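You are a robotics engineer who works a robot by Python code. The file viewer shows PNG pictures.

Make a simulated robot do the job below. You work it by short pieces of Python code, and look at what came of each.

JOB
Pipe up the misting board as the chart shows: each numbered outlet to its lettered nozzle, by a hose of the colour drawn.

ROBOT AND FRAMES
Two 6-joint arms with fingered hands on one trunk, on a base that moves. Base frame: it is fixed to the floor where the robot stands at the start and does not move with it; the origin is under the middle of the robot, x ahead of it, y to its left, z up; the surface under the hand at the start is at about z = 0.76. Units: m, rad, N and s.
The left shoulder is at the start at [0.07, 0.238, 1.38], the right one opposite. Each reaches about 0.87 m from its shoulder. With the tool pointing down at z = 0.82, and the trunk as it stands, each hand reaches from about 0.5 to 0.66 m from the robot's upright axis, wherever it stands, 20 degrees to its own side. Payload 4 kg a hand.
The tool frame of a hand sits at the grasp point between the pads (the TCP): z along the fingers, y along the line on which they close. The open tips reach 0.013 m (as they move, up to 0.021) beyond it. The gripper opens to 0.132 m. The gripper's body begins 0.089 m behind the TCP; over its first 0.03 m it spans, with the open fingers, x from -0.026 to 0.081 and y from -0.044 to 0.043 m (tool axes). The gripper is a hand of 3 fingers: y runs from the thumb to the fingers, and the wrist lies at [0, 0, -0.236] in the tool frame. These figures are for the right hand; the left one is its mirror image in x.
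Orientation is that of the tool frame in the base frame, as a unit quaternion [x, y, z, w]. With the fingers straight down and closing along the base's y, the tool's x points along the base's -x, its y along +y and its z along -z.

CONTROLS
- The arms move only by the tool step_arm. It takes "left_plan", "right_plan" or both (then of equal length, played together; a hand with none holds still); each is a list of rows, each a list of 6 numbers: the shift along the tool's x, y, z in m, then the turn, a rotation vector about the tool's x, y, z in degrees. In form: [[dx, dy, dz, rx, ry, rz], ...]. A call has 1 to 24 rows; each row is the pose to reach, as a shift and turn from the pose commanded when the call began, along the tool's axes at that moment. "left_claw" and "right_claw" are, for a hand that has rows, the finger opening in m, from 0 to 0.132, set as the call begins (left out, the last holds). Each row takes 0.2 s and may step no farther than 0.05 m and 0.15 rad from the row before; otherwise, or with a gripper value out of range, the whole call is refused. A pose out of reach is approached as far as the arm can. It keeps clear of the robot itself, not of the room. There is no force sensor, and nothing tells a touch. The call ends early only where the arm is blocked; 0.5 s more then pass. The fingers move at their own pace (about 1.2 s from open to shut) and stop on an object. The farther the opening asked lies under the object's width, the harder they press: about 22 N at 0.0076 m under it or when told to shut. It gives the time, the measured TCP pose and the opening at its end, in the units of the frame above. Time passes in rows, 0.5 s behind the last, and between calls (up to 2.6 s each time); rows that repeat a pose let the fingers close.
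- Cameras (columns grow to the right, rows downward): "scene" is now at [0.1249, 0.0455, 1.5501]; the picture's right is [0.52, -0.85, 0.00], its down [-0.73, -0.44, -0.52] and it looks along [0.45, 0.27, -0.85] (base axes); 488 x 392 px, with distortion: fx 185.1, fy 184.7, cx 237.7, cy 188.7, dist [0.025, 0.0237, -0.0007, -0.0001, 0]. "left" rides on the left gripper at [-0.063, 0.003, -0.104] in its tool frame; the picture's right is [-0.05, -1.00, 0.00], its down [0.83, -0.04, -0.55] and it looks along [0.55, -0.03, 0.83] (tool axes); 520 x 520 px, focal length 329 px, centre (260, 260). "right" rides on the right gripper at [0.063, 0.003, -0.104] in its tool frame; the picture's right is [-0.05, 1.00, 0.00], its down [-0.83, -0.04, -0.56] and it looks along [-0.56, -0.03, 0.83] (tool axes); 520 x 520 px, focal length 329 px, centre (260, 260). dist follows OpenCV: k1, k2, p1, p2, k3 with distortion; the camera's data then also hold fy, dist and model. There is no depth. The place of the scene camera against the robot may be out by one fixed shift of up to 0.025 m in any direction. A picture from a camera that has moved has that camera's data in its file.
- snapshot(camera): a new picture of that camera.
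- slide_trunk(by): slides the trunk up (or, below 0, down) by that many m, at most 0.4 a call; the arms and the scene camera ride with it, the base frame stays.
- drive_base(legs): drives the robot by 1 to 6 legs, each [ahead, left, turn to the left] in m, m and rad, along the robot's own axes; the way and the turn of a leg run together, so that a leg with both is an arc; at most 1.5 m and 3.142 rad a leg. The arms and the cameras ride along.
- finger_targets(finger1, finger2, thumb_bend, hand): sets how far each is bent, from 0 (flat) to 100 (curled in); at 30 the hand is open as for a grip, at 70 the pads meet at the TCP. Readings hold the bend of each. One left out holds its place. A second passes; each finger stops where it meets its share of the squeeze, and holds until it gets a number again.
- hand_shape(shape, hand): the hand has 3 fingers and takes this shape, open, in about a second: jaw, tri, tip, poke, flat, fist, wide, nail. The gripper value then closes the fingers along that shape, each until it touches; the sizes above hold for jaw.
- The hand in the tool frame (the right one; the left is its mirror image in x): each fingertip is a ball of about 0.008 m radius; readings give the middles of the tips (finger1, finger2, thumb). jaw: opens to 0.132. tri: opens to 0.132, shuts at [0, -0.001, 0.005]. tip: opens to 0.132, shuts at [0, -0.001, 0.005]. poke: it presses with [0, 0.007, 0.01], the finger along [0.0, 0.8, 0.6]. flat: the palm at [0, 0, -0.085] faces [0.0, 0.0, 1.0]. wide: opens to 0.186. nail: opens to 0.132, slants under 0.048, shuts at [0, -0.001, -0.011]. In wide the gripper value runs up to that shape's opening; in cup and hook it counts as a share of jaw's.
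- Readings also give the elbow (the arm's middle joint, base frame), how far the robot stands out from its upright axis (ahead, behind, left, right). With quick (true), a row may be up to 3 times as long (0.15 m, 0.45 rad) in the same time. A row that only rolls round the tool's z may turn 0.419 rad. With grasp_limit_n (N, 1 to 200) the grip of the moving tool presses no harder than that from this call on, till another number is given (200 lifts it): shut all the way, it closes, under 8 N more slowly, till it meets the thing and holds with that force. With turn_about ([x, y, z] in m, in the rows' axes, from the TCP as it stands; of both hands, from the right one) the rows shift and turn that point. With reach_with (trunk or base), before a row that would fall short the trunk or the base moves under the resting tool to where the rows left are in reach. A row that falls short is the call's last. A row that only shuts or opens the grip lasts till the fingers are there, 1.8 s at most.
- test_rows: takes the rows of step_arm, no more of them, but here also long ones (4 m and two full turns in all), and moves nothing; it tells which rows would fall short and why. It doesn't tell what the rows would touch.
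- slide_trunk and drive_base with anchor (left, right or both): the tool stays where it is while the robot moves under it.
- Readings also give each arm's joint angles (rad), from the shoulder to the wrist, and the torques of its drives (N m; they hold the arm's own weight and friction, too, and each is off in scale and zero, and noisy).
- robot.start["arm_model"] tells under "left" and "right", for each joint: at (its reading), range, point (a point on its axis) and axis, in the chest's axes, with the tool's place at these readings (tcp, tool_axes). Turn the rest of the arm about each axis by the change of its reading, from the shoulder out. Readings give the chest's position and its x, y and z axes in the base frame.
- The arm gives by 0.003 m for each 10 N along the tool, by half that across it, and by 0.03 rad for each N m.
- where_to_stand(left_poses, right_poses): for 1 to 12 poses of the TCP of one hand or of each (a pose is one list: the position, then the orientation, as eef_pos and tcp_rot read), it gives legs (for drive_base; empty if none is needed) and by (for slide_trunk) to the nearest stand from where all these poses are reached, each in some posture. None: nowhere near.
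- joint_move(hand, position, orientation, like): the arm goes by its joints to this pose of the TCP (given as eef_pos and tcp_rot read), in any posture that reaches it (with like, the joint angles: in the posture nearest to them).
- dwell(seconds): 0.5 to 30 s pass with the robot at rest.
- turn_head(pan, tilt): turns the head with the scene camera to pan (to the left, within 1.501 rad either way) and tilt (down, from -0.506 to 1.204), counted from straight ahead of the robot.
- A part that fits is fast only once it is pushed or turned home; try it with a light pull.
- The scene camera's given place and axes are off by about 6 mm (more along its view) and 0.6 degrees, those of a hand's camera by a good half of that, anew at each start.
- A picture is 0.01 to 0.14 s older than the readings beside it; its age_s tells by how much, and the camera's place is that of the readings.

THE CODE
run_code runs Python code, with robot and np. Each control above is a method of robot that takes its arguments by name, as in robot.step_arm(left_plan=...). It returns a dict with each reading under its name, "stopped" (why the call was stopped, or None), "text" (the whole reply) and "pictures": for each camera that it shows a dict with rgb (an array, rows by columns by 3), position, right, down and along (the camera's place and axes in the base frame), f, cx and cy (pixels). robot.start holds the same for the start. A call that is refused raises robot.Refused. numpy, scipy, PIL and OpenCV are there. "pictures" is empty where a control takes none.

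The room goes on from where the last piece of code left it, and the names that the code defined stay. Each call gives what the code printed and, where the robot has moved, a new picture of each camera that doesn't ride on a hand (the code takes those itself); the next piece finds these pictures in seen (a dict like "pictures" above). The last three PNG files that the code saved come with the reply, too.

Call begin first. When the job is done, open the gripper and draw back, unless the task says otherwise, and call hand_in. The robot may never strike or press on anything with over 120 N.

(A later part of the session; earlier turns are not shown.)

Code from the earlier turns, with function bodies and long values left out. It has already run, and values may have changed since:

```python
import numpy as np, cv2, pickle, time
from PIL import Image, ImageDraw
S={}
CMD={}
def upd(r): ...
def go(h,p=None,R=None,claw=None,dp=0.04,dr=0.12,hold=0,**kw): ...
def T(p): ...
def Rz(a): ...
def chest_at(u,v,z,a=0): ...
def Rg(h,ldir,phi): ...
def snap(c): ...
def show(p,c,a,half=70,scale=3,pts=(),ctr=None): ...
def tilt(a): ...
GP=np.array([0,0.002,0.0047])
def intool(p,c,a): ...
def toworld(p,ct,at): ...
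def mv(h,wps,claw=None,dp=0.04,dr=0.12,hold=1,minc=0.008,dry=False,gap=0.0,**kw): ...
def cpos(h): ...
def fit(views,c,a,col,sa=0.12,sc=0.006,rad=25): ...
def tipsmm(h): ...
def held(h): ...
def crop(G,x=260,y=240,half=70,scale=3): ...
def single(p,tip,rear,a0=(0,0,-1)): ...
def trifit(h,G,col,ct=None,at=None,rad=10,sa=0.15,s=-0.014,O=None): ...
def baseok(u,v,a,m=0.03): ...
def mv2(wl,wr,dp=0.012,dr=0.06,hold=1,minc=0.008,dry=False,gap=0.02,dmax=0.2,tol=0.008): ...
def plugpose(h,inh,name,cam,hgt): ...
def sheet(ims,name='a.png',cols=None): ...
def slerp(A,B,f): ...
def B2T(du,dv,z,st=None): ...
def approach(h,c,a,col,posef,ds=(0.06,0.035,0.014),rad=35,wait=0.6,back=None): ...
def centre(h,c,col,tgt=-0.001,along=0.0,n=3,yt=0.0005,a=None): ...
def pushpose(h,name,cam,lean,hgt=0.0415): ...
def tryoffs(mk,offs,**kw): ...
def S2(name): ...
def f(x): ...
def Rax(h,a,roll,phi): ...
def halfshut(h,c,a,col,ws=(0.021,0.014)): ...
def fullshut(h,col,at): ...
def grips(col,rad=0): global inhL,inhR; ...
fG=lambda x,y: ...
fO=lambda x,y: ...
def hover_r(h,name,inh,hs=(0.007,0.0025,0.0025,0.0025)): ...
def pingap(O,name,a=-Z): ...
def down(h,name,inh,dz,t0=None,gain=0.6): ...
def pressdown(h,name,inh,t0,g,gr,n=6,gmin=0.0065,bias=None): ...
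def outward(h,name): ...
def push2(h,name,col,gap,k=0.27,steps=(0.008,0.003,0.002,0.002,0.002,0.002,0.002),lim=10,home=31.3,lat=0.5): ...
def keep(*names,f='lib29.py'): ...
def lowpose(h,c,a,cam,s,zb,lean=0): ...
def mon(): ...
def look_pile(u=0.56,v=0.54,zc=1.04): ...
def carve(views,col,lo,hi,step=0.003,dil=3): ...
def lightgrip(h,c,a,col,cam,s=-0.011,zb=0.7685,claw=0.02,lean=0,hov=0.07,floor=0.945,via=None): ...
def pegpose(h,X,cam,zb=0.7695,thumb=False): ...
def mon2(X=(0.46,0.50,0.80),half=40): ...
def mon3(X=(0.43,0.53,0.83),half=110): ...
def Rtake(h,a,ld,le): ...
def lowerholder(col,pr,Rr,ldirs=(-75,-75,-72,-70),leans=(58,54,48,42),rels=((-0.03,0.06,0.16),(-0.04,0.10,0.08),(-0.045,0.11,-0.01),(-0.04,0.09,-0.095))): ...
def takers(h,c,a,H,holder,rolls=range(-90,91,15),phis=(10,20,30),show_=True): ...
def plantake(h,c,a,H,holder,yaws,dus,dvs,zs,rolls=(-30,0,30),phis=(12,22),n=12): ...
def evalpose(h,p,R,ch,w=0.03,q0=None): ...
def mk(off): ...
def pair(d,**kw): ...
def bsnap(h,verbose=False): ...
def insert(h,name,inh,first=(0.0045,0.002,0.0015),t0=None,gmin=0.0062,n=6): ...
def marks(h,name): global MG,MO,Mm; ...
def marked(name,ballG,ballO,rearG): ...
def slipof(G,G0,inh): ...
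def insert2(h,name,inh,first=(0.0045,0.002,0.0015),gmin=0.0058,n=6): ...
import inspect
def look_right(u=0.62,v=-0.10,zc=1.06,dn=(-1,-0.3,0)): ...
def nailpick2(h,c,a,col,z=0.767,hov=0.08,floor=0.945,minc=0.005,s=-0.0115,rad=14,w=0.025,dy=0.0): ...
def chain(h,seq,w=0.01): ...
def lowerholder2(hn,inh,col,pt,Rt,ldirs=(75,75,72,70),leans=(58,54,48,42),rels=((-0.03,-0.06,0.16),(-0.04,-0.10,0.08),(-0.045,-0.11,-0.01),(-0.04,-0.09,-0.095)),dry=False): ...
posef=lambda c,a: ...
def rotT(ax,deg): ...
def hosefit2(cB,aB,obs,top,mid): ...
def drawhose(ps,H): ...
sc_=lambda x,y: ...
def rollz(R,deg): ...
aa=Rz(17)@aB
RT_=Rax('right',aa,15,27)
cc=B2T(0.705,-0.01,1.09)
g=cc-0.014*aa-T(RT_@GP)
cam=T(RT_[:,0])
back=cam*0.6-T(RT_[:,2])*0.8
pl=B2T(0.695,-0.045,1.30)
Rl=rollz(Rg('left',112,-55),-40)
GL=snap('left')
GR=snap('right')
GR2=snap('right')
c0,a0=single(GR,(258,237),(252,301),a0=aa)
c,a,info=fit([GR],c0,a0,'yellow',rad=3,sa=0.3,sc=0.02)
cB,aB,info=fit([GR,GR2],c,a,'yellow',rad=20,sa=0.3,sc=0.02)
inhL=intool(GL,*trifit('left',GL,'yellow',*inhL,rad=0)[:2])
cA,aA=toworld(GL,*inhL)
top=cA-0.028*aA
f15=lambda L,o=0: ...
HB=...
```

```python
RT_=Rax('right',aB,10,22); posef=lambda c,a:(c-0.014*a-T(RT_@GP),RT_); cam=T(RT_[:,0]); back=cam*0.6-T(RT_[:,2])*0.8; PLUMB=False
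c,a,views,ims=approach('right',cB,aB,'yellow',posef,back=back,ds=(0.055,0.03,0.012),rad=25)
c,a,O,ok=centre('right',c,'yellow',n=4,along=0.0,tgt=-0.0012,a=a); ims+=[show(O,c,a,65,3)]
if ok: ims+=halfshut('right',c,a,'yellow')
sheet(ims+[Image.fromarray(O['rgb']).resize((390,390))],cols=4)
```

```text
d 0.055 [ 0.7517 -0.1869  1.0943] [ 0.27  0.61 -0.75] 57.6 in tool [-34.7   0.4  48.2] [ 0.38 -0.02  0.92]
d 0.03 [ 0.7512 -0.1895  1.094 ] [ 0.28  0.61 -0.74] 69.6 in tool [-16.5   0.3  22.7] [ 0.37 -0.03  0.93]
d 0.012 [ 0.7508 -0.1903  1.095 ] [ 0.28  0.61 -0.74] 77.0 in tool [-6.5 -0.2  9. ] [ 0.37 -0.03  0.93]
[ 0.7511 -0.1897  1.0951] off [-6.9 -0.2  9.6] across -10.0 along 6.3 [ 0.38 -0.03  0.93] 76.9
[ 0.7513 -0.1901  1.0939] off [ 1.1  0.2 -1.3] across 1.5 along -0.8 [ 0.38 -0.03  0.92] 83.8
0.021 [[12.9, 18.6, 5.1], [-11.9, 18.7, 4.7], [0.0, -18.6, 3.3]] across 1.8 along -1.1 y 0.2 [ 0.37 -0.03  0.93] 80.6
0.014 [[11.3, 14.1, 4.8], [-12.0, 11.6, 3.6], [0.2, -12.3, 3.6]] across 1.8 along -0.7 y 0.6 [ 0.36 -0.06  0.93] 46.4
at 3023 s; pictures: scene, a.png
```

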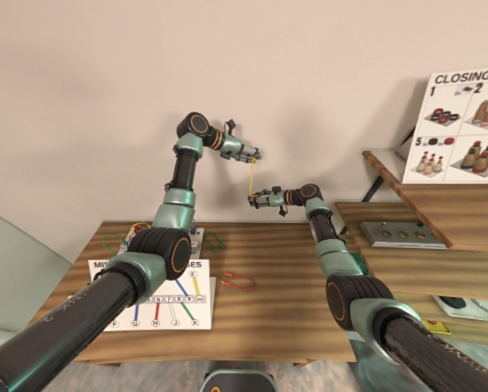

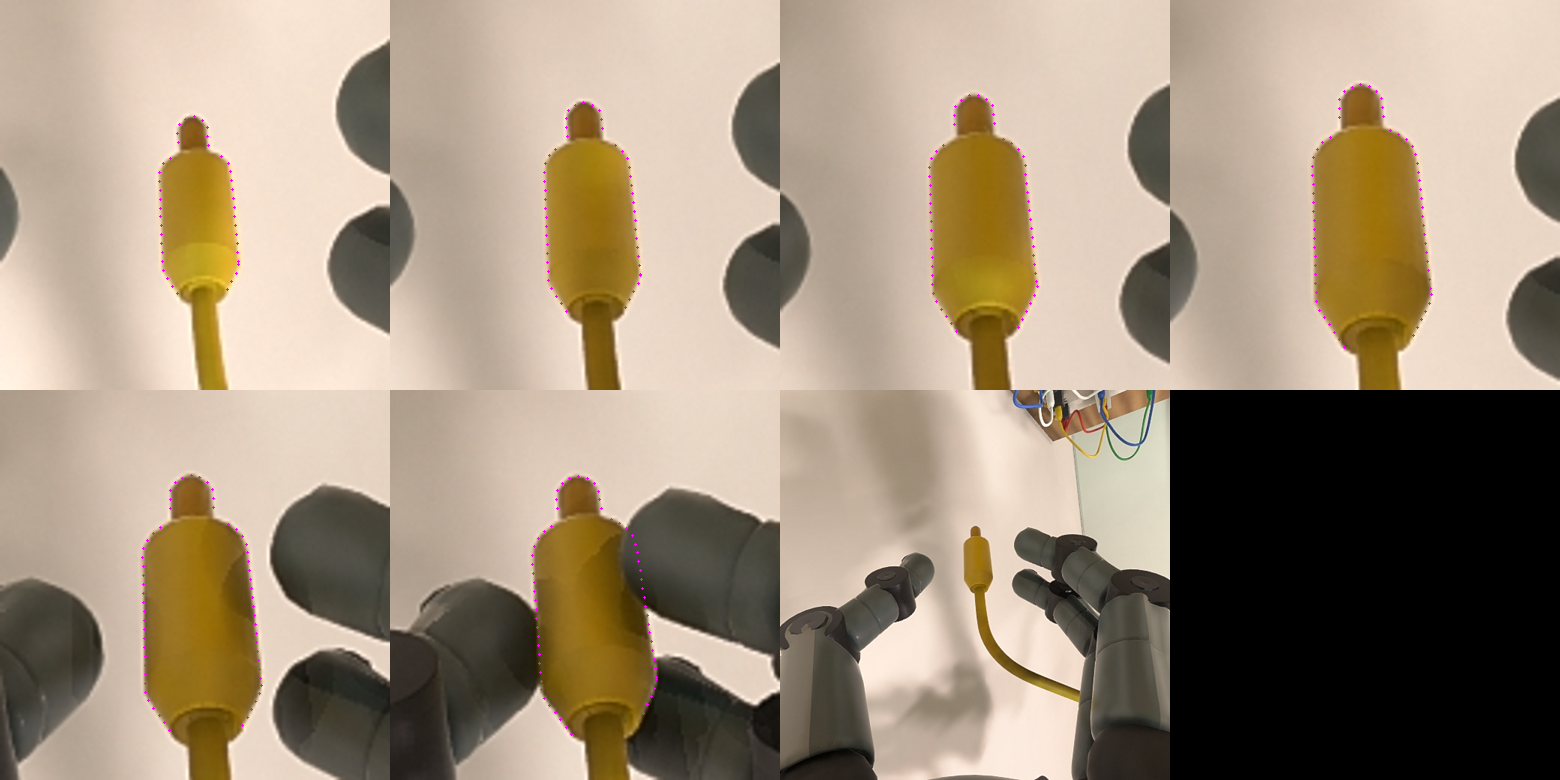

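```python
inhR,ims=fullshut('right','yellow',[0.32,-0.05,1]); sheet(ims); GL=snap('left'); print(trifit('left',GL,'yellow',*inhL,rad=0)[2]); print(cpos('left'),cpos('right'),S['left_joint angles'],S['right_joint angles'])
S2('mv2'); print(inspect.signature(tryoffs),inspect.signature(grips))
```

```text
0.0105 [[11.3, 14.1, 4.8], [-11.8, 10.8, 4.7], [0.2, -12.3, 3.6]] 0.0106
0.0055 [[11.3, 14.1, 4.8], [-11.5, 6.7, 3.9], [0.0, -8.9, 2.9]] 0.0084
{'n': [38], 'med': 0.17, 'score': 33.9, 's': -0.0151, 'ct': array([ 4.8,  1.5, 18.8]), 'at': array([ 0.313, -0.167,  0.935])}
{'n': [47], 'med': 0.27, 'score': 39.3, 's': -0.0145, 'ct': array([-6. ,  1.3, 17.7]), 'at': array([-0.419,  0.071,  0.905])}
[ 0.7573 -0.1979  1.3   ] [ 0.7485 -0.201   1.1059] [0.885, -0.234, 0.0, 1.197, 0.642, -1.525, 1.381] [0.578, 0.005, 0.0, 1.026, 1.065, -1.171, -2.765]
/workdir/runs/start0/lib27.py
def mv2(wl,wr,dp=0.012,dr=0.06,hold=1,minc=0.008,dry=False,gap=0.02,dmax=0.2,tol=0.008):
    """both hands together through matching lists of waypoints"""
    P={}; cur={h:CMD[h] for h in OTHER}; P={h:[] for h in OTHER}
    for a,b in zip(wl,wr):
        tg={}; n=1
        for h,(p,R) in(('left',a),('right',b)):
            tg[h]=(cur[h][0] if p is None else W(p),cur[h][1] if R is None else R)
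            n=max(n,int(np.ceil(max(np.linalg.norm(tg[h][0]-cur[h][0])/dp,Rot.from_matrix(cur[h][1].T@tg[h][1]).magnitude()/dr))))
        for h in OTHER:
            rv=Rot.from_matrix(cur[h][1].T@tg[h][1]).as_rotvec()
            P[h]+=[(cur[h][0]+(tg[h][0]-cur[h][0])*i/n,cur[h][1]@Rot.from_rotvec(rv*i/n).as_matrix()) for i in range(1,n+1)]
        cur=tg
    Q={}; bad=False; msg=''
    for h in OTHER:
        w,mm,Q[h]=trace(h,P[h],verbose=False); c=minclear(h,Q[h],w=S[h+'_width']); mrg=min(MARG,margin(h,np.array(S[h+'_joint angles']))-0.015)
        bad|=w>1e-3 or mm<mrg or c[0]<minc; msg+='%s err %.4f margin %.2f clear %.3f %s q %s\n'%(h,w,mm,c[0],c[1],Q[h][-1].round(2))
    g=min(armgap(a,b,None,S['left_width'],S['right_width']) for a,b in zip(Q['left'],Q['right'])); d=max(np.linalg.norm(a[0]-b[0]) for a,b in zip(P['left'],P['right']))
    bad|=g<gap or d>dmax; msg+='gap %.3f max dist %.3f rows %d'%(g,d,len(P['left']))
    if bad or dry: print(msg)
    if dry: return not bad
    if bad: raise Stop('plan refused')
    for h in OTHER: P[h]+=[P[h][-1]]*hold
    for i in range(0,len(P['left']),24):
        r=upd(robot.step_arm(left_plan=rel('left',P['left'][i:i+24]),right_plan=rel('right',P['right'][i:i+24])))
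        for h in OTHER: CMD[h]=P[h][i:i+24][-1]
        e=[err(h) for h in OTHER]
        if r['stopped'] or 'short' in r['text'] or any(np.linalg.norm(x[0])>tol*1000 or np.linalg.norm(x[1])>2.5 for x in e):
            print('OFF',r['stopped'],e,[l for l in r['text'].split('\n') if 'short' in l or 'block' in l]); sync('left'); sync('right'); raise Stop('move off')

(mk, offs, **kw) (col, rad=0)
at 3025 s; pictures: scene, a.png
```

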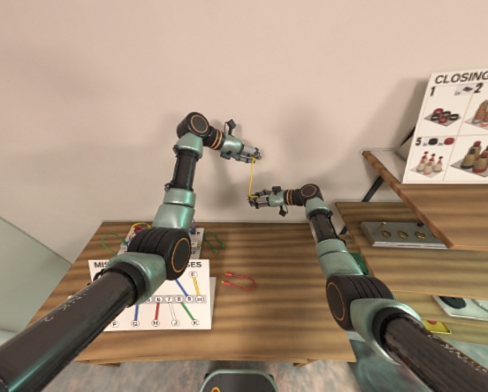

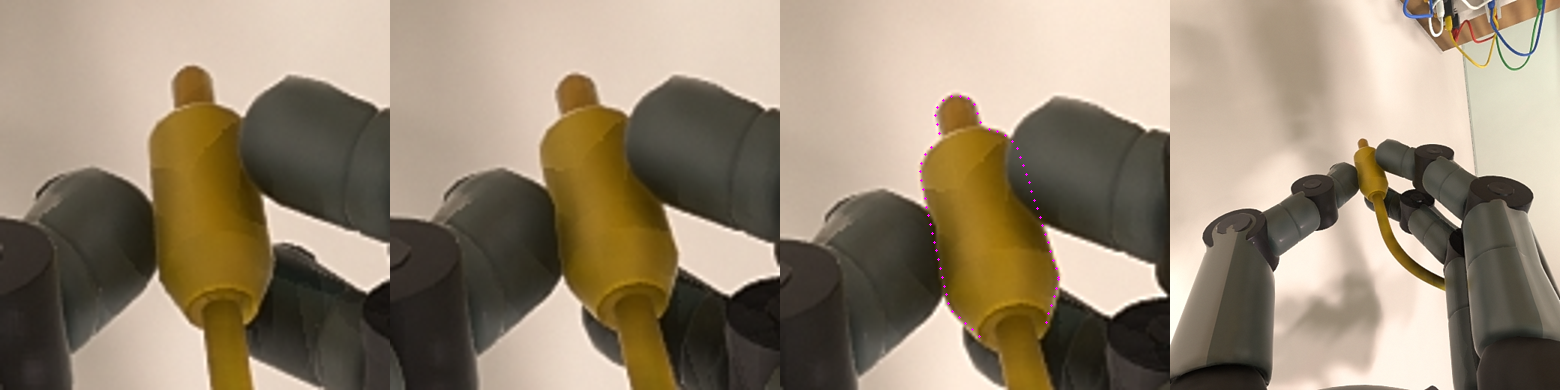

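```python
go('right',claw=0.026,hold=2,grasp_limit_n=20); upd(robot.dwell(seconds=0.8))
c,a,O,ok=centre('right',c,'yellow',n=4,along=0.0,tgt=-0.0001,a=a); ims=[show(O,c,a,65,3)]
if ok: ims+=halfshut('right',c,a,'yellow')
sheet(ims,cols=4)
```

```text
[ 0.7509 -0.1911  1.0941] off [ 1.5  0.2 -2.4] across 2.3 along -1.6 [ 0.38 -0.03  0.93] 84.8
[ 0.7508 -0.1905  1.0936] off [-0.   0.2 -0.1] across 0.0 along -0.1 [ 0.38 -0.03  0.93] 82.8
0.021 [[12.1, 18.2, 4.7], [-11.8, 18.1, 5.4], [0.2, -18.8, 4.3]] across 0.2 along -0.3 y 0.1 [ 0.38 -0.03  0.93] 81.6
0.014 [[12.5, 15.1, 5.9], [-11.3, 15.0, 4.9], [-0.5, -16.5, 3.7]] across -0.8 along 0.4 y 0.4 [ 0.37 -0.03  0.93] 58.8
at 3032 s; pictures: scene, a.png
```

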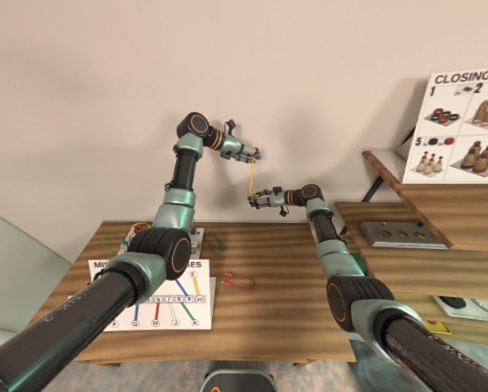

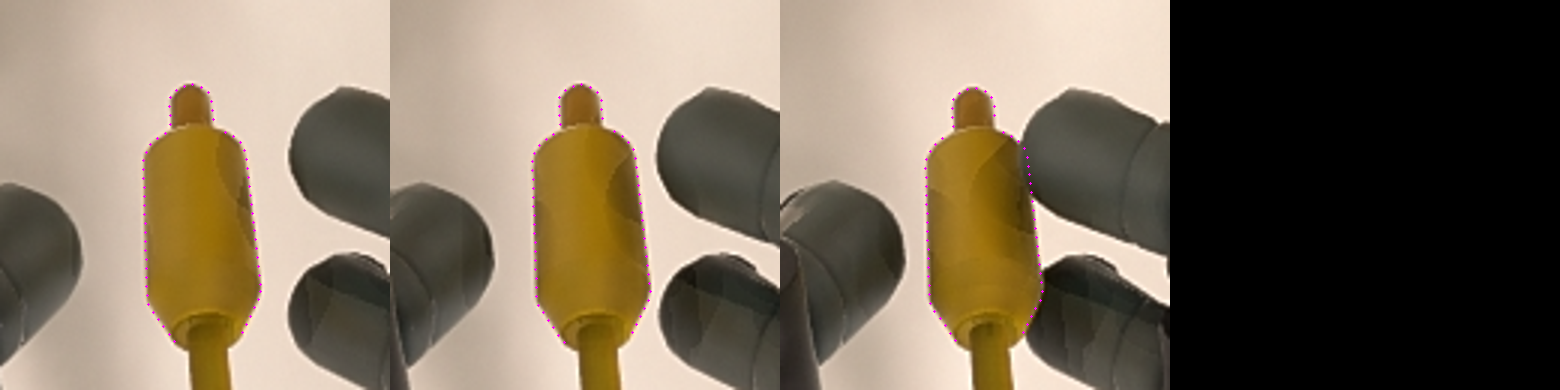

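```python
inhR,ims=fullshut('right','yellow',[0.32,-0.05,1]); sheet(ims); print(held('right'))
```

```text
0.0105 [[12.4, 11.7, 5.1], [-11.8, 10.8, 5.0], [0.0, -12.9, 4.4]] 0.0095
0.0055 [[12.2, 10.6, 5.6], [-12.0, 9.4, 4.7], [0.0, -10.8, 3.9]] 0.0059
{'n': [40], 'med': 0.21, 'score': 36.6, 's': -0.0136, 'ct': array([ 3.3,  1.4, 17.7]), 'at': array([ 0.243, -0.109,  0.964])}
0.021400000000000002
at 3035 s; pictures: scene, a.png
```

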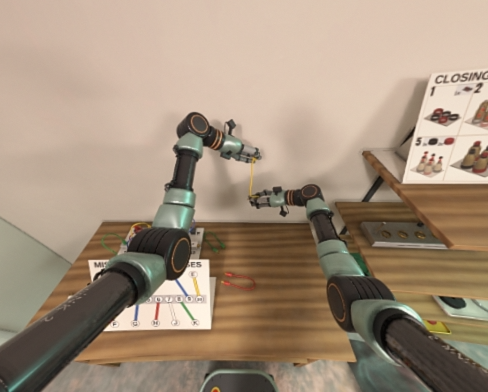

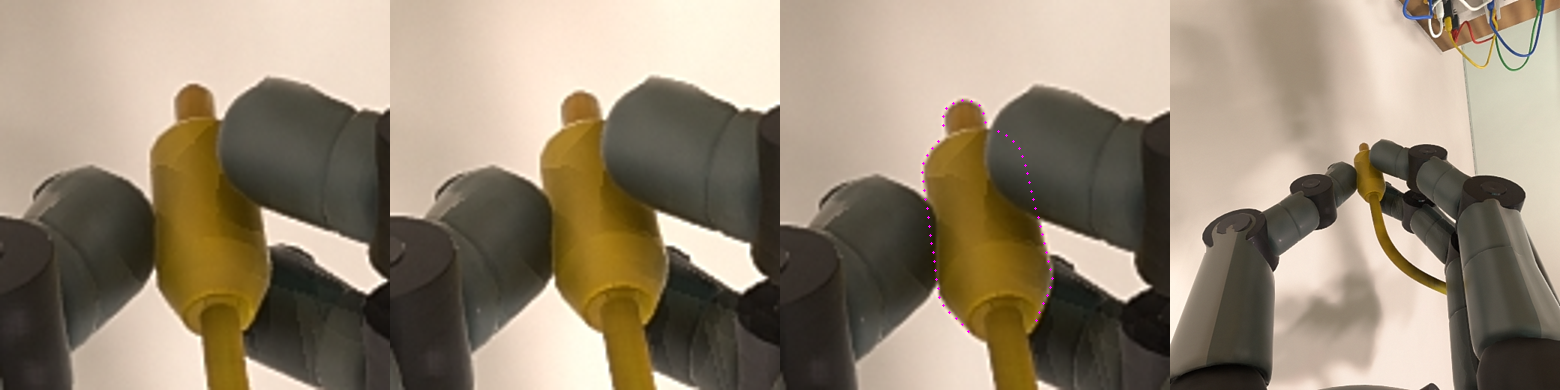

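```python
keep('nailpick2','lowerholder2','hosefit2','drawhose','rotT','rollz','chain','look_right') if False else None
inhL=intool(GL,*trifit('left',GL,'yellow',*inhL,rad=0)[:2]); print(inhL)
res=[]
for cam in (165,180,195):
  P0=plugpose('left',inhL,'E',cam,0.0); P1=(P0[0]+[0,-0.05,0.012],P0[1]); PP=pushpose('left','E',cam,0,0.022)
  for an in (0,-12):
    for u in (0.20,0.225,0.25):
      for v in (-0.04,-0.08,-0.12,-0.16):
        for z in (1.45,):
            ch=chest_at(u,v,z,np.radians(an)); r=[evalpose('left',*p,ch,0.01) for p in (P0,P1,PP)]
            if r[0] is None or r[0][1]<0.11 or r[0][2]<0.01: continue
            print(cam,(u,v,z,an),baseok(u,v,an),[None if x is None else (round(float(x[1]),2),round(float(x[2]),3),x[3]) for x in r],r[0][0].round(2))
```

```text
all')] [ 0.21  0.09  0.    1.16  0.16 -0.93 -1.9 ]
165 (0.25, -0.08, 1.45, 0) True [(0.17, 0.02, 'chart'), (0.05, 0.028, 'chart'), (0.23, 0.043, 'wall')] [ 0.12 -0.09  0.    1.27 -0.05 -0.95 -1.82]
165 (0.25, -0.12, 1.45, 0) True [(0.26, 0.019, 'chart'), (0.14, 0.025, 'chart'), (0.29, 0.044, 'wall')] [ 0.12  0.    0.    1.28  0.05 -0.96 -1.85]
165 (0.25, -0.16, 1.45, 0) True [(0.35, 0.02, 'chart'), (0.24, 0.024, 'chart'), (0.37, 0.043, 'wall')] [ 0.12  0.09  0.    1.27  0.16 -0.96 -1.89]
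165 (0.2, -0.04, 1.45, -12) True [(0.3, 0.02, 'chart'), (0.19, 0.026, 'chart'), (0.37, 0.04, 'wall')] [ 0.14  0.04  0.    1.25 -0.01 -0.95 -1.62]
165 (0.2, -0.08, 1.45, -12) True [(0.39, 0.021, 'chart'), (0.28, 0.025, 'chart'), (0.44, 0.042, 'wall')] [ 0.12  0.13  0.    1.27  0.1  -0.95 -1.65]
165 (0.2, -0.12, 1.45, -12) True [(0.48, 0.023, 'chart'), (0.37, 0.025, 'chart'), (0.5, 0.043, 'wall')] [ 0.1   0.22  0.    1.27  0.2  -0.93 -1.68]
165 (0.2, -0.16, 1.45, -12) True [(0.57, 0.027, 'chart'), (0.46, 0.027, 'chart'), (0.57, 0.044, 'wall')] [ 0.08  0.31  0.    1.25  0.31 -0.91 -1.72]
165 (0.225, -0.04, 1.45, -12) True [(0.29, 0.017, 'chart'), (0.17, 0.023, 'chart'), (0.34, 0.04, 'wall')] [ 0.06  0.03  0.    1.35 -0.02 -0.97 -1.61]
165 (0.225, -0.08, 1.45, -12) True [(0.39, 0.018, 'chart'), (0.27, 0.022, 'chart'), (0.4, 0.041, 'wall')] [ 0.03  0.13  0.    1.36  0.09 -0.96 -1.63]
165 (0.225, -0.12, 1.45, -12) True [(0.48, 0.021, 'chart'), (0.37, 0.023, 'chart'), (0.48, 0.042, 'wall')] [ 0.01  0.23  0.    1.36  0.19 -0.95 -1.66]
165 (0.225, -0.16, 1.45, -12) True [(0.58, 0.026, 'chart'), (0.47, 0.025, 'chart'), (0.55, 0.044, 'wall')] [-0.    0.32  0.    1.35  0.3  -0.92 -1.68]
165 (0.25, -0.04, 1.45, -12) True [(0.28, 0.015, 'chart'), (0.16, 0.022, 'chart'), (0.31, 0.04, 'wall')] [-0.02  0.02  0.    1.44 -0.03 -0.98 -1.6 ]
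165 (0.25, -0.08, 1.45, -12) True [(0.38, 0.017, 'chart'), (0.26, 0.02, 'chart'), (0.39, 0.041, 'wall')] [-0.05  0.13  0.    1.45  0.08 -0.97 -1.62]
165 (0.25, -0.12, 1.45, -12) True [(0.48, 0.02, 'chart'), (0.36, 0.021, 'chart'), (0.47, 0.042, 'wall')] [-0.07  0.23  0.    1.45  0.19 -0.95 -1.63]
165 (0.25, -0.16, 1.45, -12) True [(0.59, 0.025, 'chart'), (0.47, 0.024, 'chart'), (0.55, 0.043, 'wall')] [-0.09  0.33  0.    1.44  0.3  -0.92 -1.65]
180 (0.2, -0.08, 1.45, 0) True [(0.13, 0.03, 'chart'), (0.03, 0.039, 'chart'), None] [ 0.31 -0.13  0.    1.01 -0.25 -0.9  -1.44]
180 (0.2, -0.12, 1.45, 0) True [(0.21, 0.029, 'chart'), (0.11, 0.035, 'chart'), None] [ 0.3  -0.05  0.    1.03 -0.15 -0.91 -1.5 ]
180 (0.2, -0.16, 1.45, 0) True [(0.29, 0.028, 'chart'), (0.18, 0.033, 'chart'), None] [ 0.3   0.03  0.    1.03 -0.05 -0.9  -1.55]
180 (0.225, -0.08, 1.45, 0) True [(0.12, 0.025, 'chart'), (0.01, 0.034, 'chart'), (0.27, 0.044, 'wall')] [ 0.22 -0.14  0.    1.14 -0.26 -0.93 -1.46]
180 (0.225, -0.12, 1.45, 0) True [(0.2, 0.023, 'chart'), (0.09, 0.031, 'chart'), (0.33, 0.045, 'wall')] [ 0.21 -0.05  0.    1.16 -0.15 -0.94 -1.51]
180 (0.225, -0.16, 1.45, 0) True [(0.29, 0.023, 'chart'), (0.18, 0.028, 'chart'), (0.36, 0.044, 'wall')] [ 0.21  0.03  0.    1.16 -0.05 -0.94 -1.55]
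180 (0.25, -0.08, 1.45, 0) True [(0.11, 0.021, 'chart'), (-0.0, 0.031, 'chart'), (0.22, 0.044, 'wall')] [ 0.13 -0.15  0.    1.25 -0.26 -0.95 -1.48]
180 (0.25, -0.12, 1.45, 0) True [(0.2, 0.019, 'chart'), (0.08, 0.027, 'chart'), (0.29, 0.045, 'wall')] [ 0.12 -0.06  0.    1.27 -0.15 -0.96 -1.52]
180 (0.25, -0.16, 1.45, 0) True [(0.29, 0.019, 'chart'), (0.17, 0.025, 'chart'), (0.36, 0.044, 'wall')] [ 0.12  0.03  0.    1.27 -0.05 -0.96 -1.55]
180 (0.2, -0.04, 1.45, -12) True [(0.24, 0.021, 'chart'), (0.14, 0.028, 'chart'), (0.37, 0.042, 'wall')] [ 0.16 -0.01  0.    1.22 -0.2  -0.98 -1.28]
180 (0.2, -0.08, 1.45, -12) True [(0.33, 0.02, 'chart'), (0.22, 0.026, 'chart'), (0.43, 0.043, 'wall')] [ 0.13  0.07  0.    1.25 -0.1  -0.98 -1.32]
180 (0.2, -0.12, 1.45, -12) True [(0.42, 0.021, 'chart'), (0.31, 0.025, 'chart'), (0.5, 0.044, 'wall')] [ 0.11  0.16  0.    1.26 -0.   -0.97 -1.35]
180 (0.2, -0.16, 1.45, -12) True [(0.51, 0.024, 'chart'), (0.4, 0.026, 'chart'), (0.57, 0.045, 'wall')] [ 0.09  0.25  0.    1.26  0.1  -0.95 -1.38]
180 (0.225, -0.04, 1.45, -12) True [(0.23, 0.017, 'chart'), (0.12, 0.025, 'chart'), (0.33, 0.041, 'wall')] [ 0.08 -0.03  0.    1.32 -0.22 -1.   -1.28]
180 (0.225, -0.08, 1.45, -12) True [(0.32, 0.017, 'chart'), (0.21, 0.023, 'chart'), (0.4, 0.042, 'wall')] [ 0.05  0.07  0.    1.35 -0.11 -1.   -1.31]
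180 (0.225, -0.12, 1.45, -12) True [(0.42, 0.019, 'chart'), (0.3, 0.022, 'chart'), (0.48, 0.043, 'wall')] [ 0.03  0.16  0.    1.36 -0.01 -0.99 -1.33]
180 (0.225, -0.16, 1.45, -12) True [(0.51, 0.022, 'chart'), (0.4, 0.023, 'chart'), (0.55, 0.045, 'wall')] [ 0.01  0.26  0.    1.36  0.1  -0.96 -1.35]
180 (0.25, -0.04, 1.45, -12) True [(0.22, 0.016, 'chart'), (0.09, 0.023, 'chart'), (0.31, 0.041, 'wall')] [-0.   -0.04  0.    1.41 -0.23 -1.01 -1.29]
180 (0.25, -0.08, 1.45, -12) True [(0.31, 0.015, 'chart'), (0.19, 0.021, 'chart'), (0.39, 0.042, 'wall')] [-0.03  0.06  0.    1.44 -0.12 -1.01 -1.3 ]
180 (0.25, -0.12, 1.45, -12) True [(0.42, 0.017, 'chart'), (0.29, 0.02, 'chart'), (0.47, 0.043, 'wall')] [-0.05  0.16  0.    1.45 -0.02 -1.   -1.31]
180 (0.25, -0.16, 1.45, -12) True [(0.52, 0.022, 'chart'), (0.4, 0.022, 'chart'), (0.55, 0.044, 'wall')] [-0.07  0.26  0.    1.45  0.09 -0.97 -1.33]
195 (0.2, -0.12, 1.45, 0) True [(0.17, 0.033, 'chart'), (0.07, 0.039, 'chart'), None] [ 0.34 -0.1   0.    0.97 -0.34 -0.94 -1.14]
195 (0.2, -0.16, 1.45, 0) True [(0.24, 0.031, 'chart'), (0.14, 0.036, 'chart'), None] [ 0.33 -0.02  0.    0.99 -0.25 -0.94 -1.2 ]
195 (0.225, -0.12, 1.45, 0) True [(0.15, 0.026, 'chart'), (0.05, 0.033, 'chart'), (0.33, 0.046, 'wall')] [ 0.24 -0.11  0.    1.11 -0.34 -0.97 -1.16]
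195 (0.225, -0.16, 1.45, 0) True [(0.23, 0.025, 'chart'), (0.13, 0.03, 'chart'), (0.38, 0.045, 'wall')] [ 0.24 -0.02  0.    1.13 -0.24 -0.97 -1.21]
195 (0.25, -0.12, 1.45, 0) True [(0.14, 0.021, 'chart'), (0.03, 0.029, 'chart'), (0.29, 0.046, 'wall')] [ 0.15 -0.11  0.    1.23 -0.34 -1.   -1.18]
195 (0.25, -0.16, 1.45, 0) True [(0.23, 0.02, 'chart'), (0.12, 0.025, 'chart'), (0.36, 0.045, 'wall')] [ 0.15 -0.02  0.    1.24 -0.24 -1.   -1.22]
195 (0.2, -0.04, 1.45, -12) True [(0.19, 0.021, 'chart'), (0.09, 0.029, 'chart'), (0.37, 0.043, 'wall')] [ 0.21 -0.06  0.    1.16 -0.37 -1.04 -0.96]
195 (0.2, -0.08, 1.45, -12) True [(0.28, 0.02, 'chart'), (0.17, 0.025, 'chart'), (0.43, 0.044, 'wall')] [ 0.18  0.02  0.    1.2  -0.27 -1.04 -1.  ]
195 (0.2, -0.12, 1.45, -12) True [(0.36, 0.02, 'chart'), (0.26, 0.023, 'chart'), (0.5, 0.045, 'wall')] [ 0.15  0.11  0.    1.23 -0.18 -1.03 -1.03]
195 (0.2, -0.16, 1.45, -12) True [(0.45, 0.022, 'chart'), (0.34, 0.023, 'chart'), (0.57, 0.046, 'wall')] [ 0.13  0.19  0.    1.23 -0.08 -1.01 -1.06]
195 (0.225, -0.04, 1.45, -12) True [(0.18, 0.017, 'chart'), (0.07, 0.025, 'chart'), (0.33, 0.042, 'wall')] [ 0.12 -0.08  0.    1.27 -0.38 -1.06 -0.97]
195 (0.225, -0.08, 1.45, -12) True [(0.27, 0.016, 'chart'), (0.15, 0.021, 'chart'), (0.4, 0.043, 'wall')] [ 0.09  0.01  0.    1.31 -0.28 -1.06 -1.  ]
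195 (0.225, -0.12, 1.45, -12) True [(0.36, 0.017, 'chart'), (0.24, 0.02, 'chart'), (0.48, 0.044, 'wall')] [ 0.07  0.1   0.    1.33 -0.18 -1.05 -1.03]
195 (0.225, -0.16, 1.45, -12) True [(0.45, 0.019, 'chart'), (0.34, 0.02, 'chart'), (0.55, 0.046, 'wall')] [ 0.05  0.2   0.    1.33 -0.08 -1.03 -1.05]
195 (0.25, -0.04, 1.45, -12) True [(0.16, 0.015, 'chart'), (0.04, 0.023, 'chart'), (0.31, 0.042, 'wall')] [ 0.04 -0.1   0.    1.36 -0.4  -1.07 -0.98]
195 (0.25, -0.08, 1.45, -12) True [(0.25, 0.014, 'chart'), (0.13, 0.019, 'chart'), (0.39, 0.043, 'wall')] [ 0.01 -0.    0.    1.4  -0.29 -1.07 -1.  ]
195 (0.25, -0.12, 1.45, -12) True [(0.35, 0.014, 'chart'), (0.23, 0.017, 'chart'), (0.47, 0.044, 'wall')] [-0.01  0.1   0.    1.42 -0.19 -1.06 -1.02]
195 (0.25, -0.16, 1.45, -12) True [(0.45, 0.017, 'chart'), (0.33, 0.018, 'chart'), (0.55, 0.045, 'wall')] [-0.03  0.2   0.    1.42 -0.09 -1.05 -1.03]
at 3035 s; pictures: none, as the robot has not moved
```

```python
CAM_=182; PLg=plugpose('left',inhL,'E',CAM_,0.0); Rw=Rg('right',84,66)@Rz(40); Rr0=CMD['right'][1]
wl=[(B2T(0.685,0.015,1.26),rollz(Rg('left',115,-50),15)),(B2T(0.675,0.07,1.215),rollz(Rg('left',120,-40),60)),(B2T(0.67,0.16,1.17),slerp(rollz(Rg('left',120,-40),60),PLg[1],0.7)),(B2T(0.67,0.215,1.11),PLg[1])]
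wr=[(B2T(0.68,-0.025,1.095),Rr0),(B2T(0.675,-0.005,1.085),slerp(Rr0,Rw,0.2)),(B2T(0.665,0.04,1.10),slerp(Rr0,Rw,0.6)),(B2T(0.66,0.07,1.13),Rw)]
if mv2(wl,wr,dry=True,dmax=0.2):
    ims=[]
    for a_,b_ in list(zip(wl,wr))[:2]:
        mv2([a_],[b_],dp=0.008,dr=0.05,hold=1,dmax=0.2); ims+=grips('yellow',rad=3)
    sheet(ims,cols=2)
```

```text
left err 0.0000 margin 0.17 clear 0.087 wall q [ 0.56 -0.11  0.    1.4  -0.2  -1.53 -1.53]
right err 0.0000 margin 0.21 clear 0.101 wall q [ 0.85 -0.15  0.    0.58  1.07 -1.3  -2.48]
gap 0.064 max dist 0.193 rows 52
left 34.6 [-5.3  1.1 18.4] [-0.358  0.064  0.932] -0.0149 [  8.4  11.1 -13.9]
right 36.5 [ 3.5  0.9 17.8] [ 0.257 -0.149  0.955] -0.0136 [ 10.6  10.2 -11.8]
left 34.2 [-5.4  1.2 18. ] [-0.377  0.061  0.924] -0.0146 [  8.4  11.1 -13.4]
right 38.5 [ 3.6  0.9 17.6] [ 0.273 -0.152  0.95 ] -0.0135 [ 10.6  10.2 -11.8]
at 3042 s; pictures: scene, a.png
```

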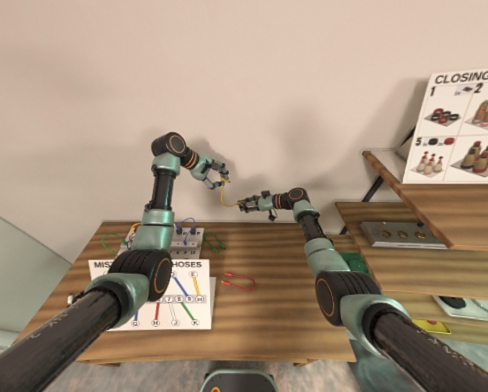

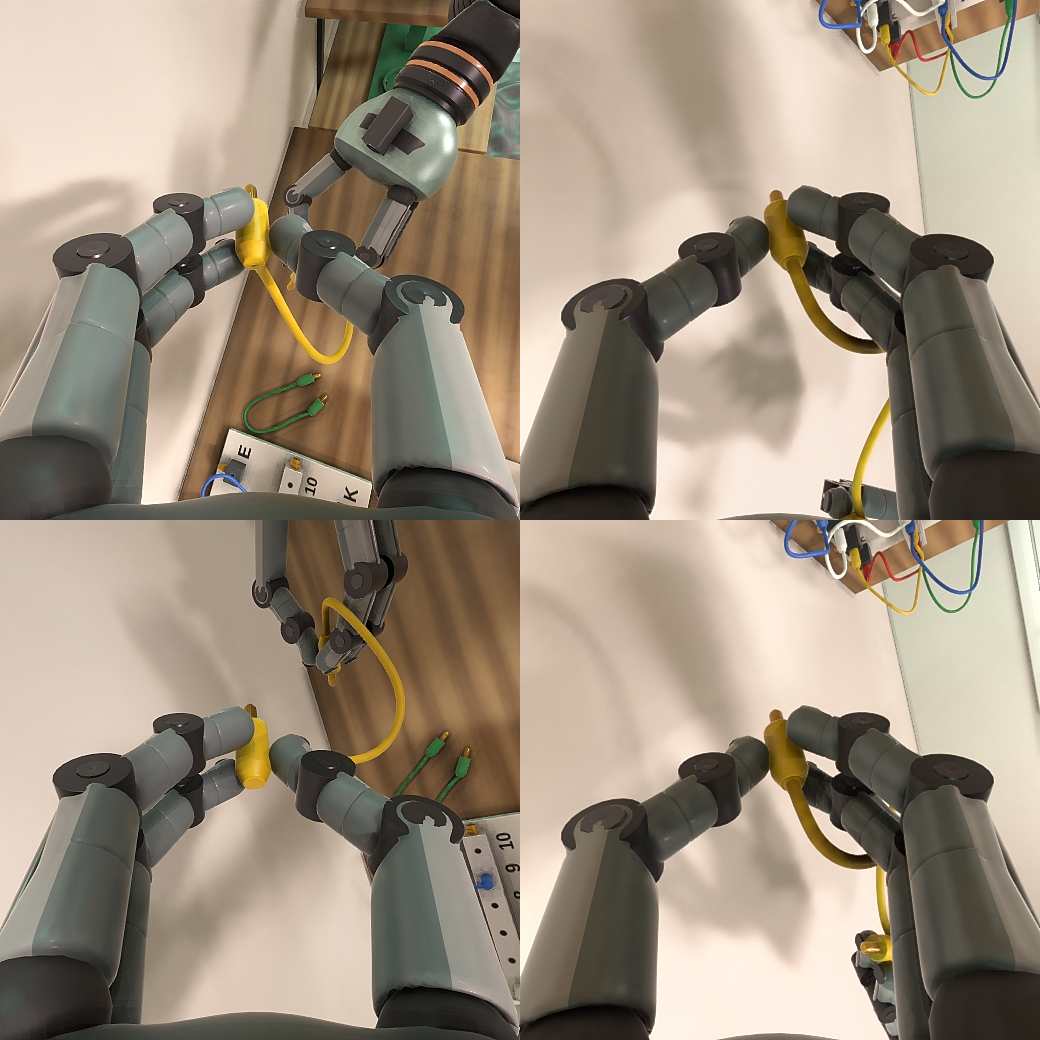

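```python
P=snap('scene'); GL=snap('left'); GR=snap('right'); print(cpos('left'),cpos('right'),T(CMD['left'][1][:,2]).round(2),T(-CMD['left'][1][:,0]).round(2),T(CMD['left'][1][:,1]).round(2)); sheet([crop(P,230,190,40,9),crop(GL,320,200,130,2.77)])
```

```text
[ 0.7366 -0.083   1.215 ] [ 0.7371 -0.158   1.085 ] [ 0.32 -0.56 -0.77] [-0.56 -0.76  0.32] [ 0.76 -0.32  0.56]
at 3042 s; pictures: a.png
```

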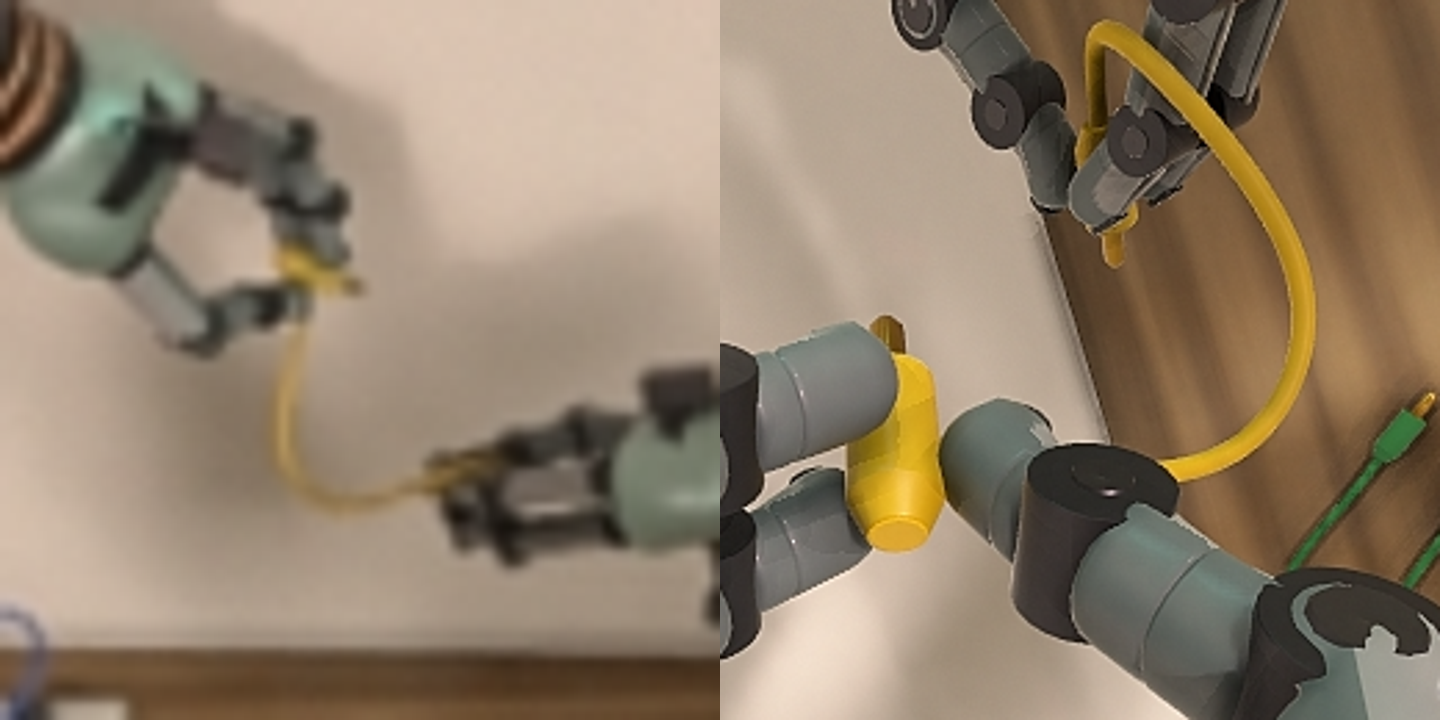

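```python
Rw=Rg('right',78,64)@Rz(85); Rr1=CMD['right'][1]; Rl1=CMD['left'][1]
wl=[(B2T(0.64,0.075,1.215),Rl1),(B2T(0.635,0.085,1.205),Rl1)]; wr=[(B2T(0.685,-0.005,1.07),slerp(Rr1,Rw,0.5)),(B2T(0.69,0.0,1.07),Rw)]
if mv2(wl,wr,dry=True,dmax=0.2):
    ims=[]
    for a_,b_ in zip(wl,wr):
        mv2([a_],[b_],dp=0.008,dr=0.05,hold=1,dmax=0.2); ims+=grips('yellow',rad=3)+[crop(snap('scene'),230,195,40,6.5)]
    sheet(ims,cols=3)
```

```text
left err 0.0000 margin 0.24 clear 0.109 wall q [ 0.6  -0.07  0.    1.55  0.53 -1.72 -0.3 ]
right err 0.0118 margin 0.04 clear 0.107 wall q [ 0.81 -0.04  0.    0.53  1.12 -1.22 -1.76]
gap 0.095 max dist 0.172 rows 20
at 3042 s; pictures: none, as the robot has not moved
```

```python
wl=[(B2T(0.625,0.075,1.215),Rl1),(B2T(0.612,0.08,1.21),Rl1)]; wr=[(B2T(0.665,-0.005,1.075),slerp(Rr1,Rw,0.5)),(B2T(0.665,0.0,1.075),Rw)]
if mv2(wl,wr,dry=True,dmax=0.2):
    ims=[]
    for a_,b_ in zip(wl,wr):
        mv2([a_],[b_],dp=0.008,dr=0.05,hold=1,dmax=0.2); ims+=grips('yellow',rad=3)+[crop(snap('scene'),230,195,40,6.5)]
    sheet(ims,cols=3)
```

```text
left err 0.0000 margin 0.22 clear 0.110 wall q [ 0.55 -0.09  0.    1.66  0.51 -1.77 -0.27]
right err 0.0000 margin 0.27 clear 0.110 wall q [ 0.79 -0.04  0.    0.56  1.13 -1.25 -1.76]
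gap 0.095 max dist 0.166 rows 20
left 34.3 [-5.8  1.2 17.5] [-0.408  0.07   0.91 ] -0.0143 [  8.4  11.1 -14.1]
right 38.7 [ 3.8  0.8 17.7] [ 0.279 -0.153  0.948] -0.0137 [ 10.6  10.2 -11.7]
left 35.4 [-5.5  1.5 17.7] [-0.392  0.083  0.916] -0.0143 [  8.4  11.1 -14.1]
right 36.1 [ 4.   0.8 17.4] [ 0.296 -0.155  0.942] -0.0135 [ 10.6  10.2 -11.7]
at 3049 s; pictures: scene, a.png
```

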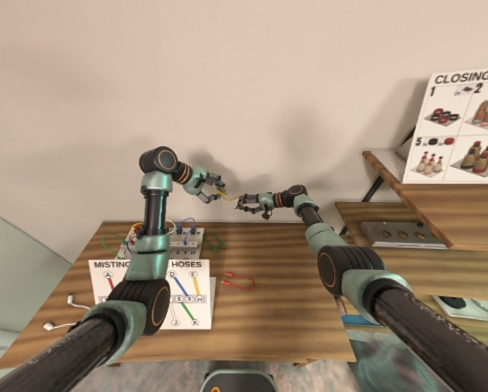

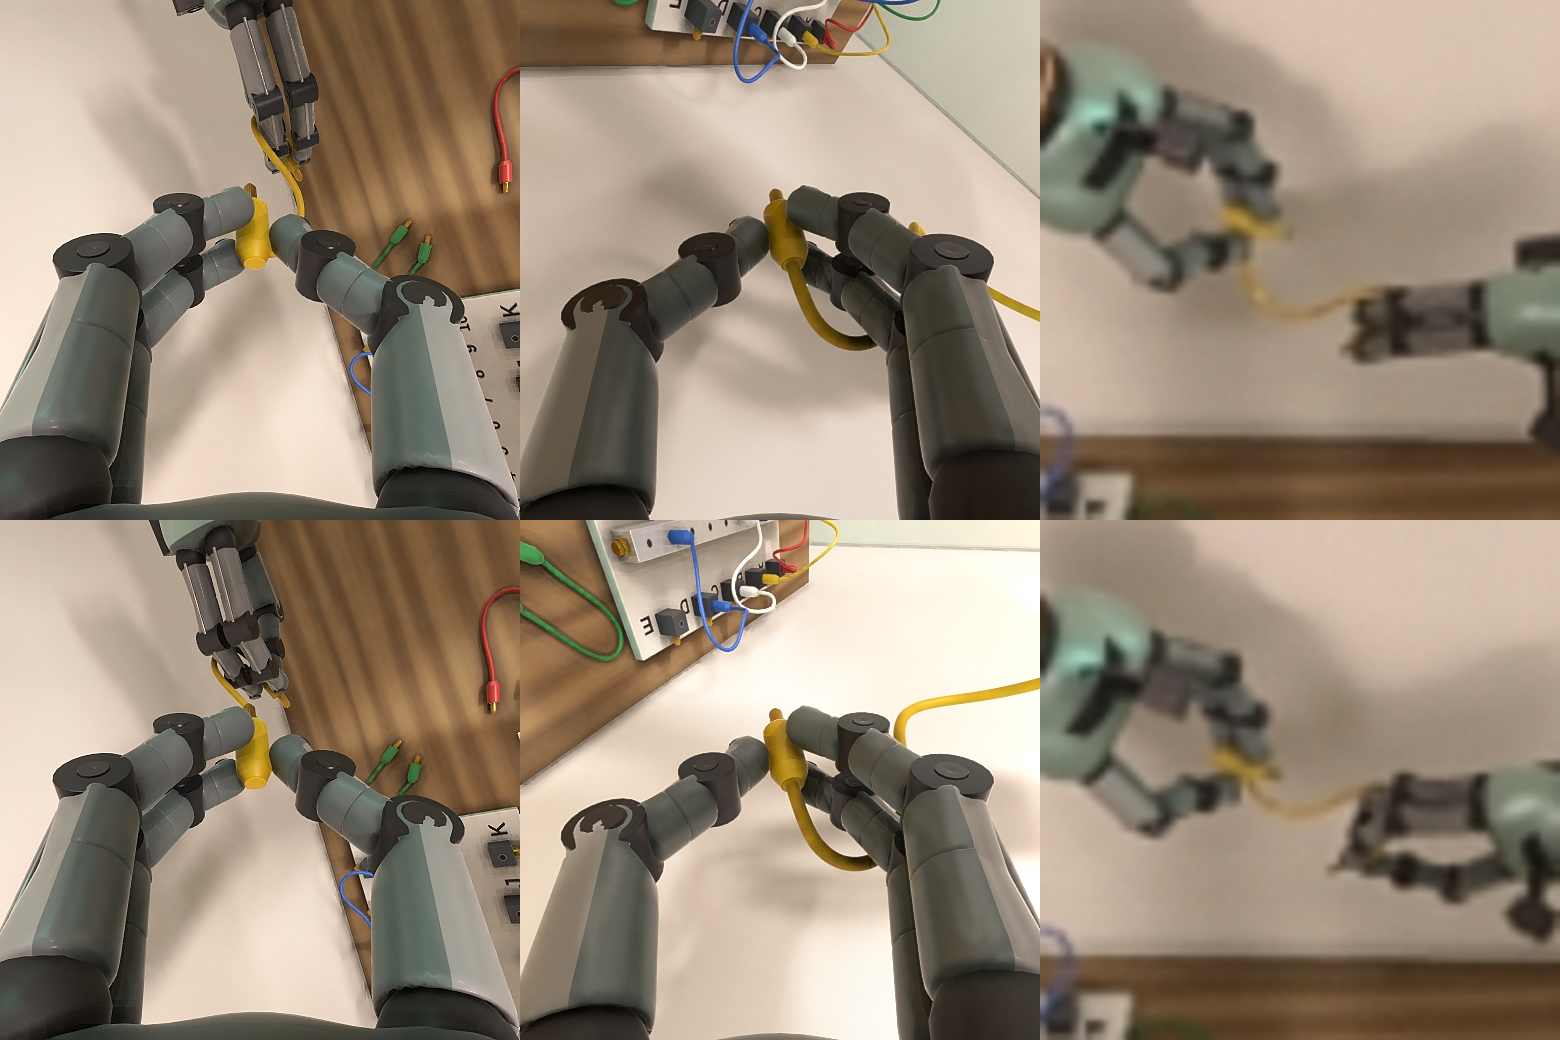

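```python
Rw2=Rg('right',82,64)@Rz(70)
wl=[(B2T(0.63,0.15,1.17),slerp(Rl1,PLg[1],0.55)),(B2T(0.655,0.21,1.10),PLg[1])]; wr=[(B2T(0.655,0.04,1.09),slerp(Rw,Rw2,0.5)),(B2T(0.65,0.06,1.13),Rw2)]
if mv2(wl,wr,dry=True,dmax=0.2):
    ims=[]
    for a_,b_ in zip(wl,wr):
        mv2([a_],[b_],dp=0.008,dr=0.05,hold=1,dmax=0.2); ims+=grips('yellow',rad=3)+[crop(snap('scene'),210,195,40,6.5)]
    sheet(ims,cols=3); GL=bsnap('left'); GR=bsnap('right'); print(GL['holes'],GR['holes'])
```

```text
left err 0.0000 margin 0.16 clear 0.141 wall q [ 0.51 -0.13  0.    1.45 -0.22 -1.53 -1.54]
right err 0.0000 margin 0.21 clear 0.132 wall q [ 0.73 -0.15  0.    0.81  1.   -1.34 -1.83]
gap 0.068 max dist 0.163 rows 23
left 36.9 [-5.6  1.8 17.5] [-0.401  0.105  0.91 ] -0.0142 [  8.4  11.1 -14.1]
right 39.5 [ 3.8  0.7 17.5] [ 0.283 -0.158  0.946] -0.0135 [ 10.6  10.2 -11.7]
left 43.3 [-6.   2.3 16.9] [-0.439  0.179  0.88 ] -0.0138 [  8.4  12.5 -14.1]
right 36.9 [ 4.1  0.5 17.2] [ 0.312 -0.172  0.934] -0.0134 [ 10.6  10.2 -11.7]
[] ['E']
at 3056 s; pictures: scene, a.png
```

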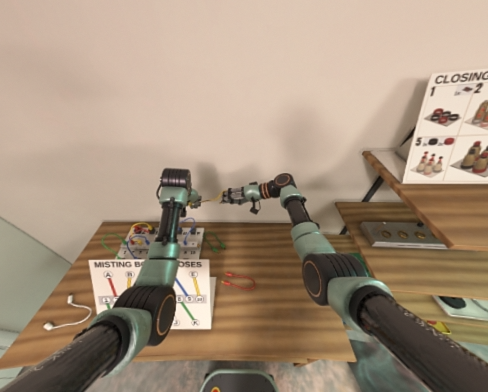

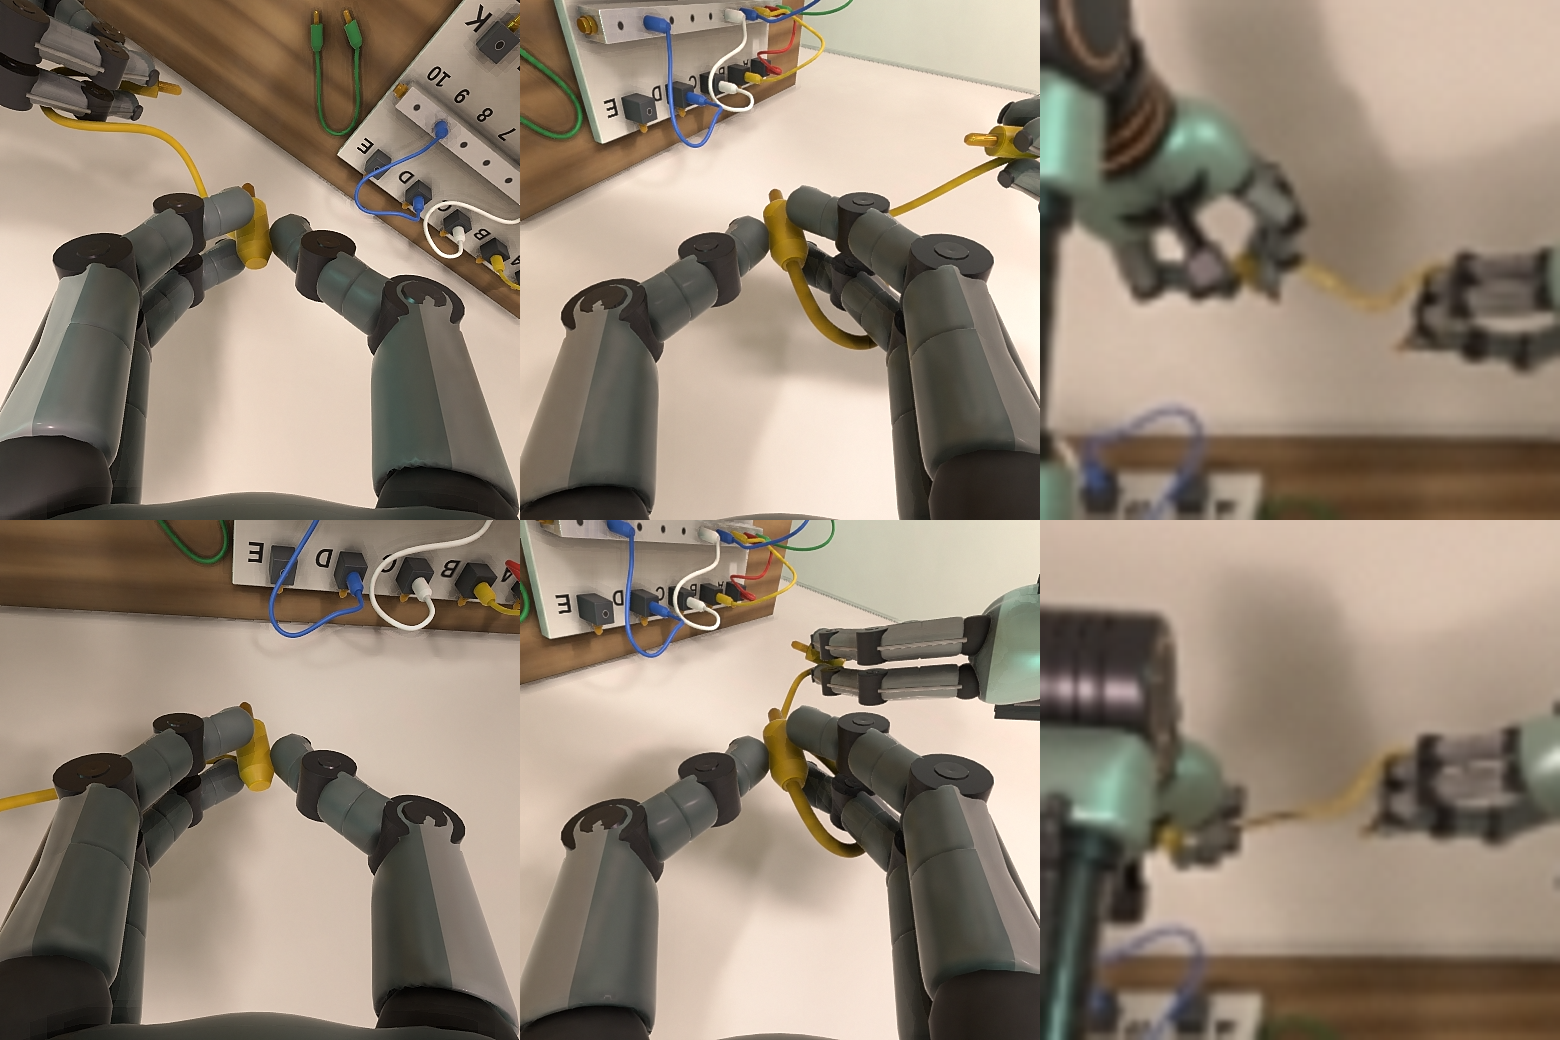

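```python
sheet([crop(GL,225,240,70,5.5),crop(GR,300,155,50,7.7)])
```

```text
at 3056 s; pictures: a.png
```

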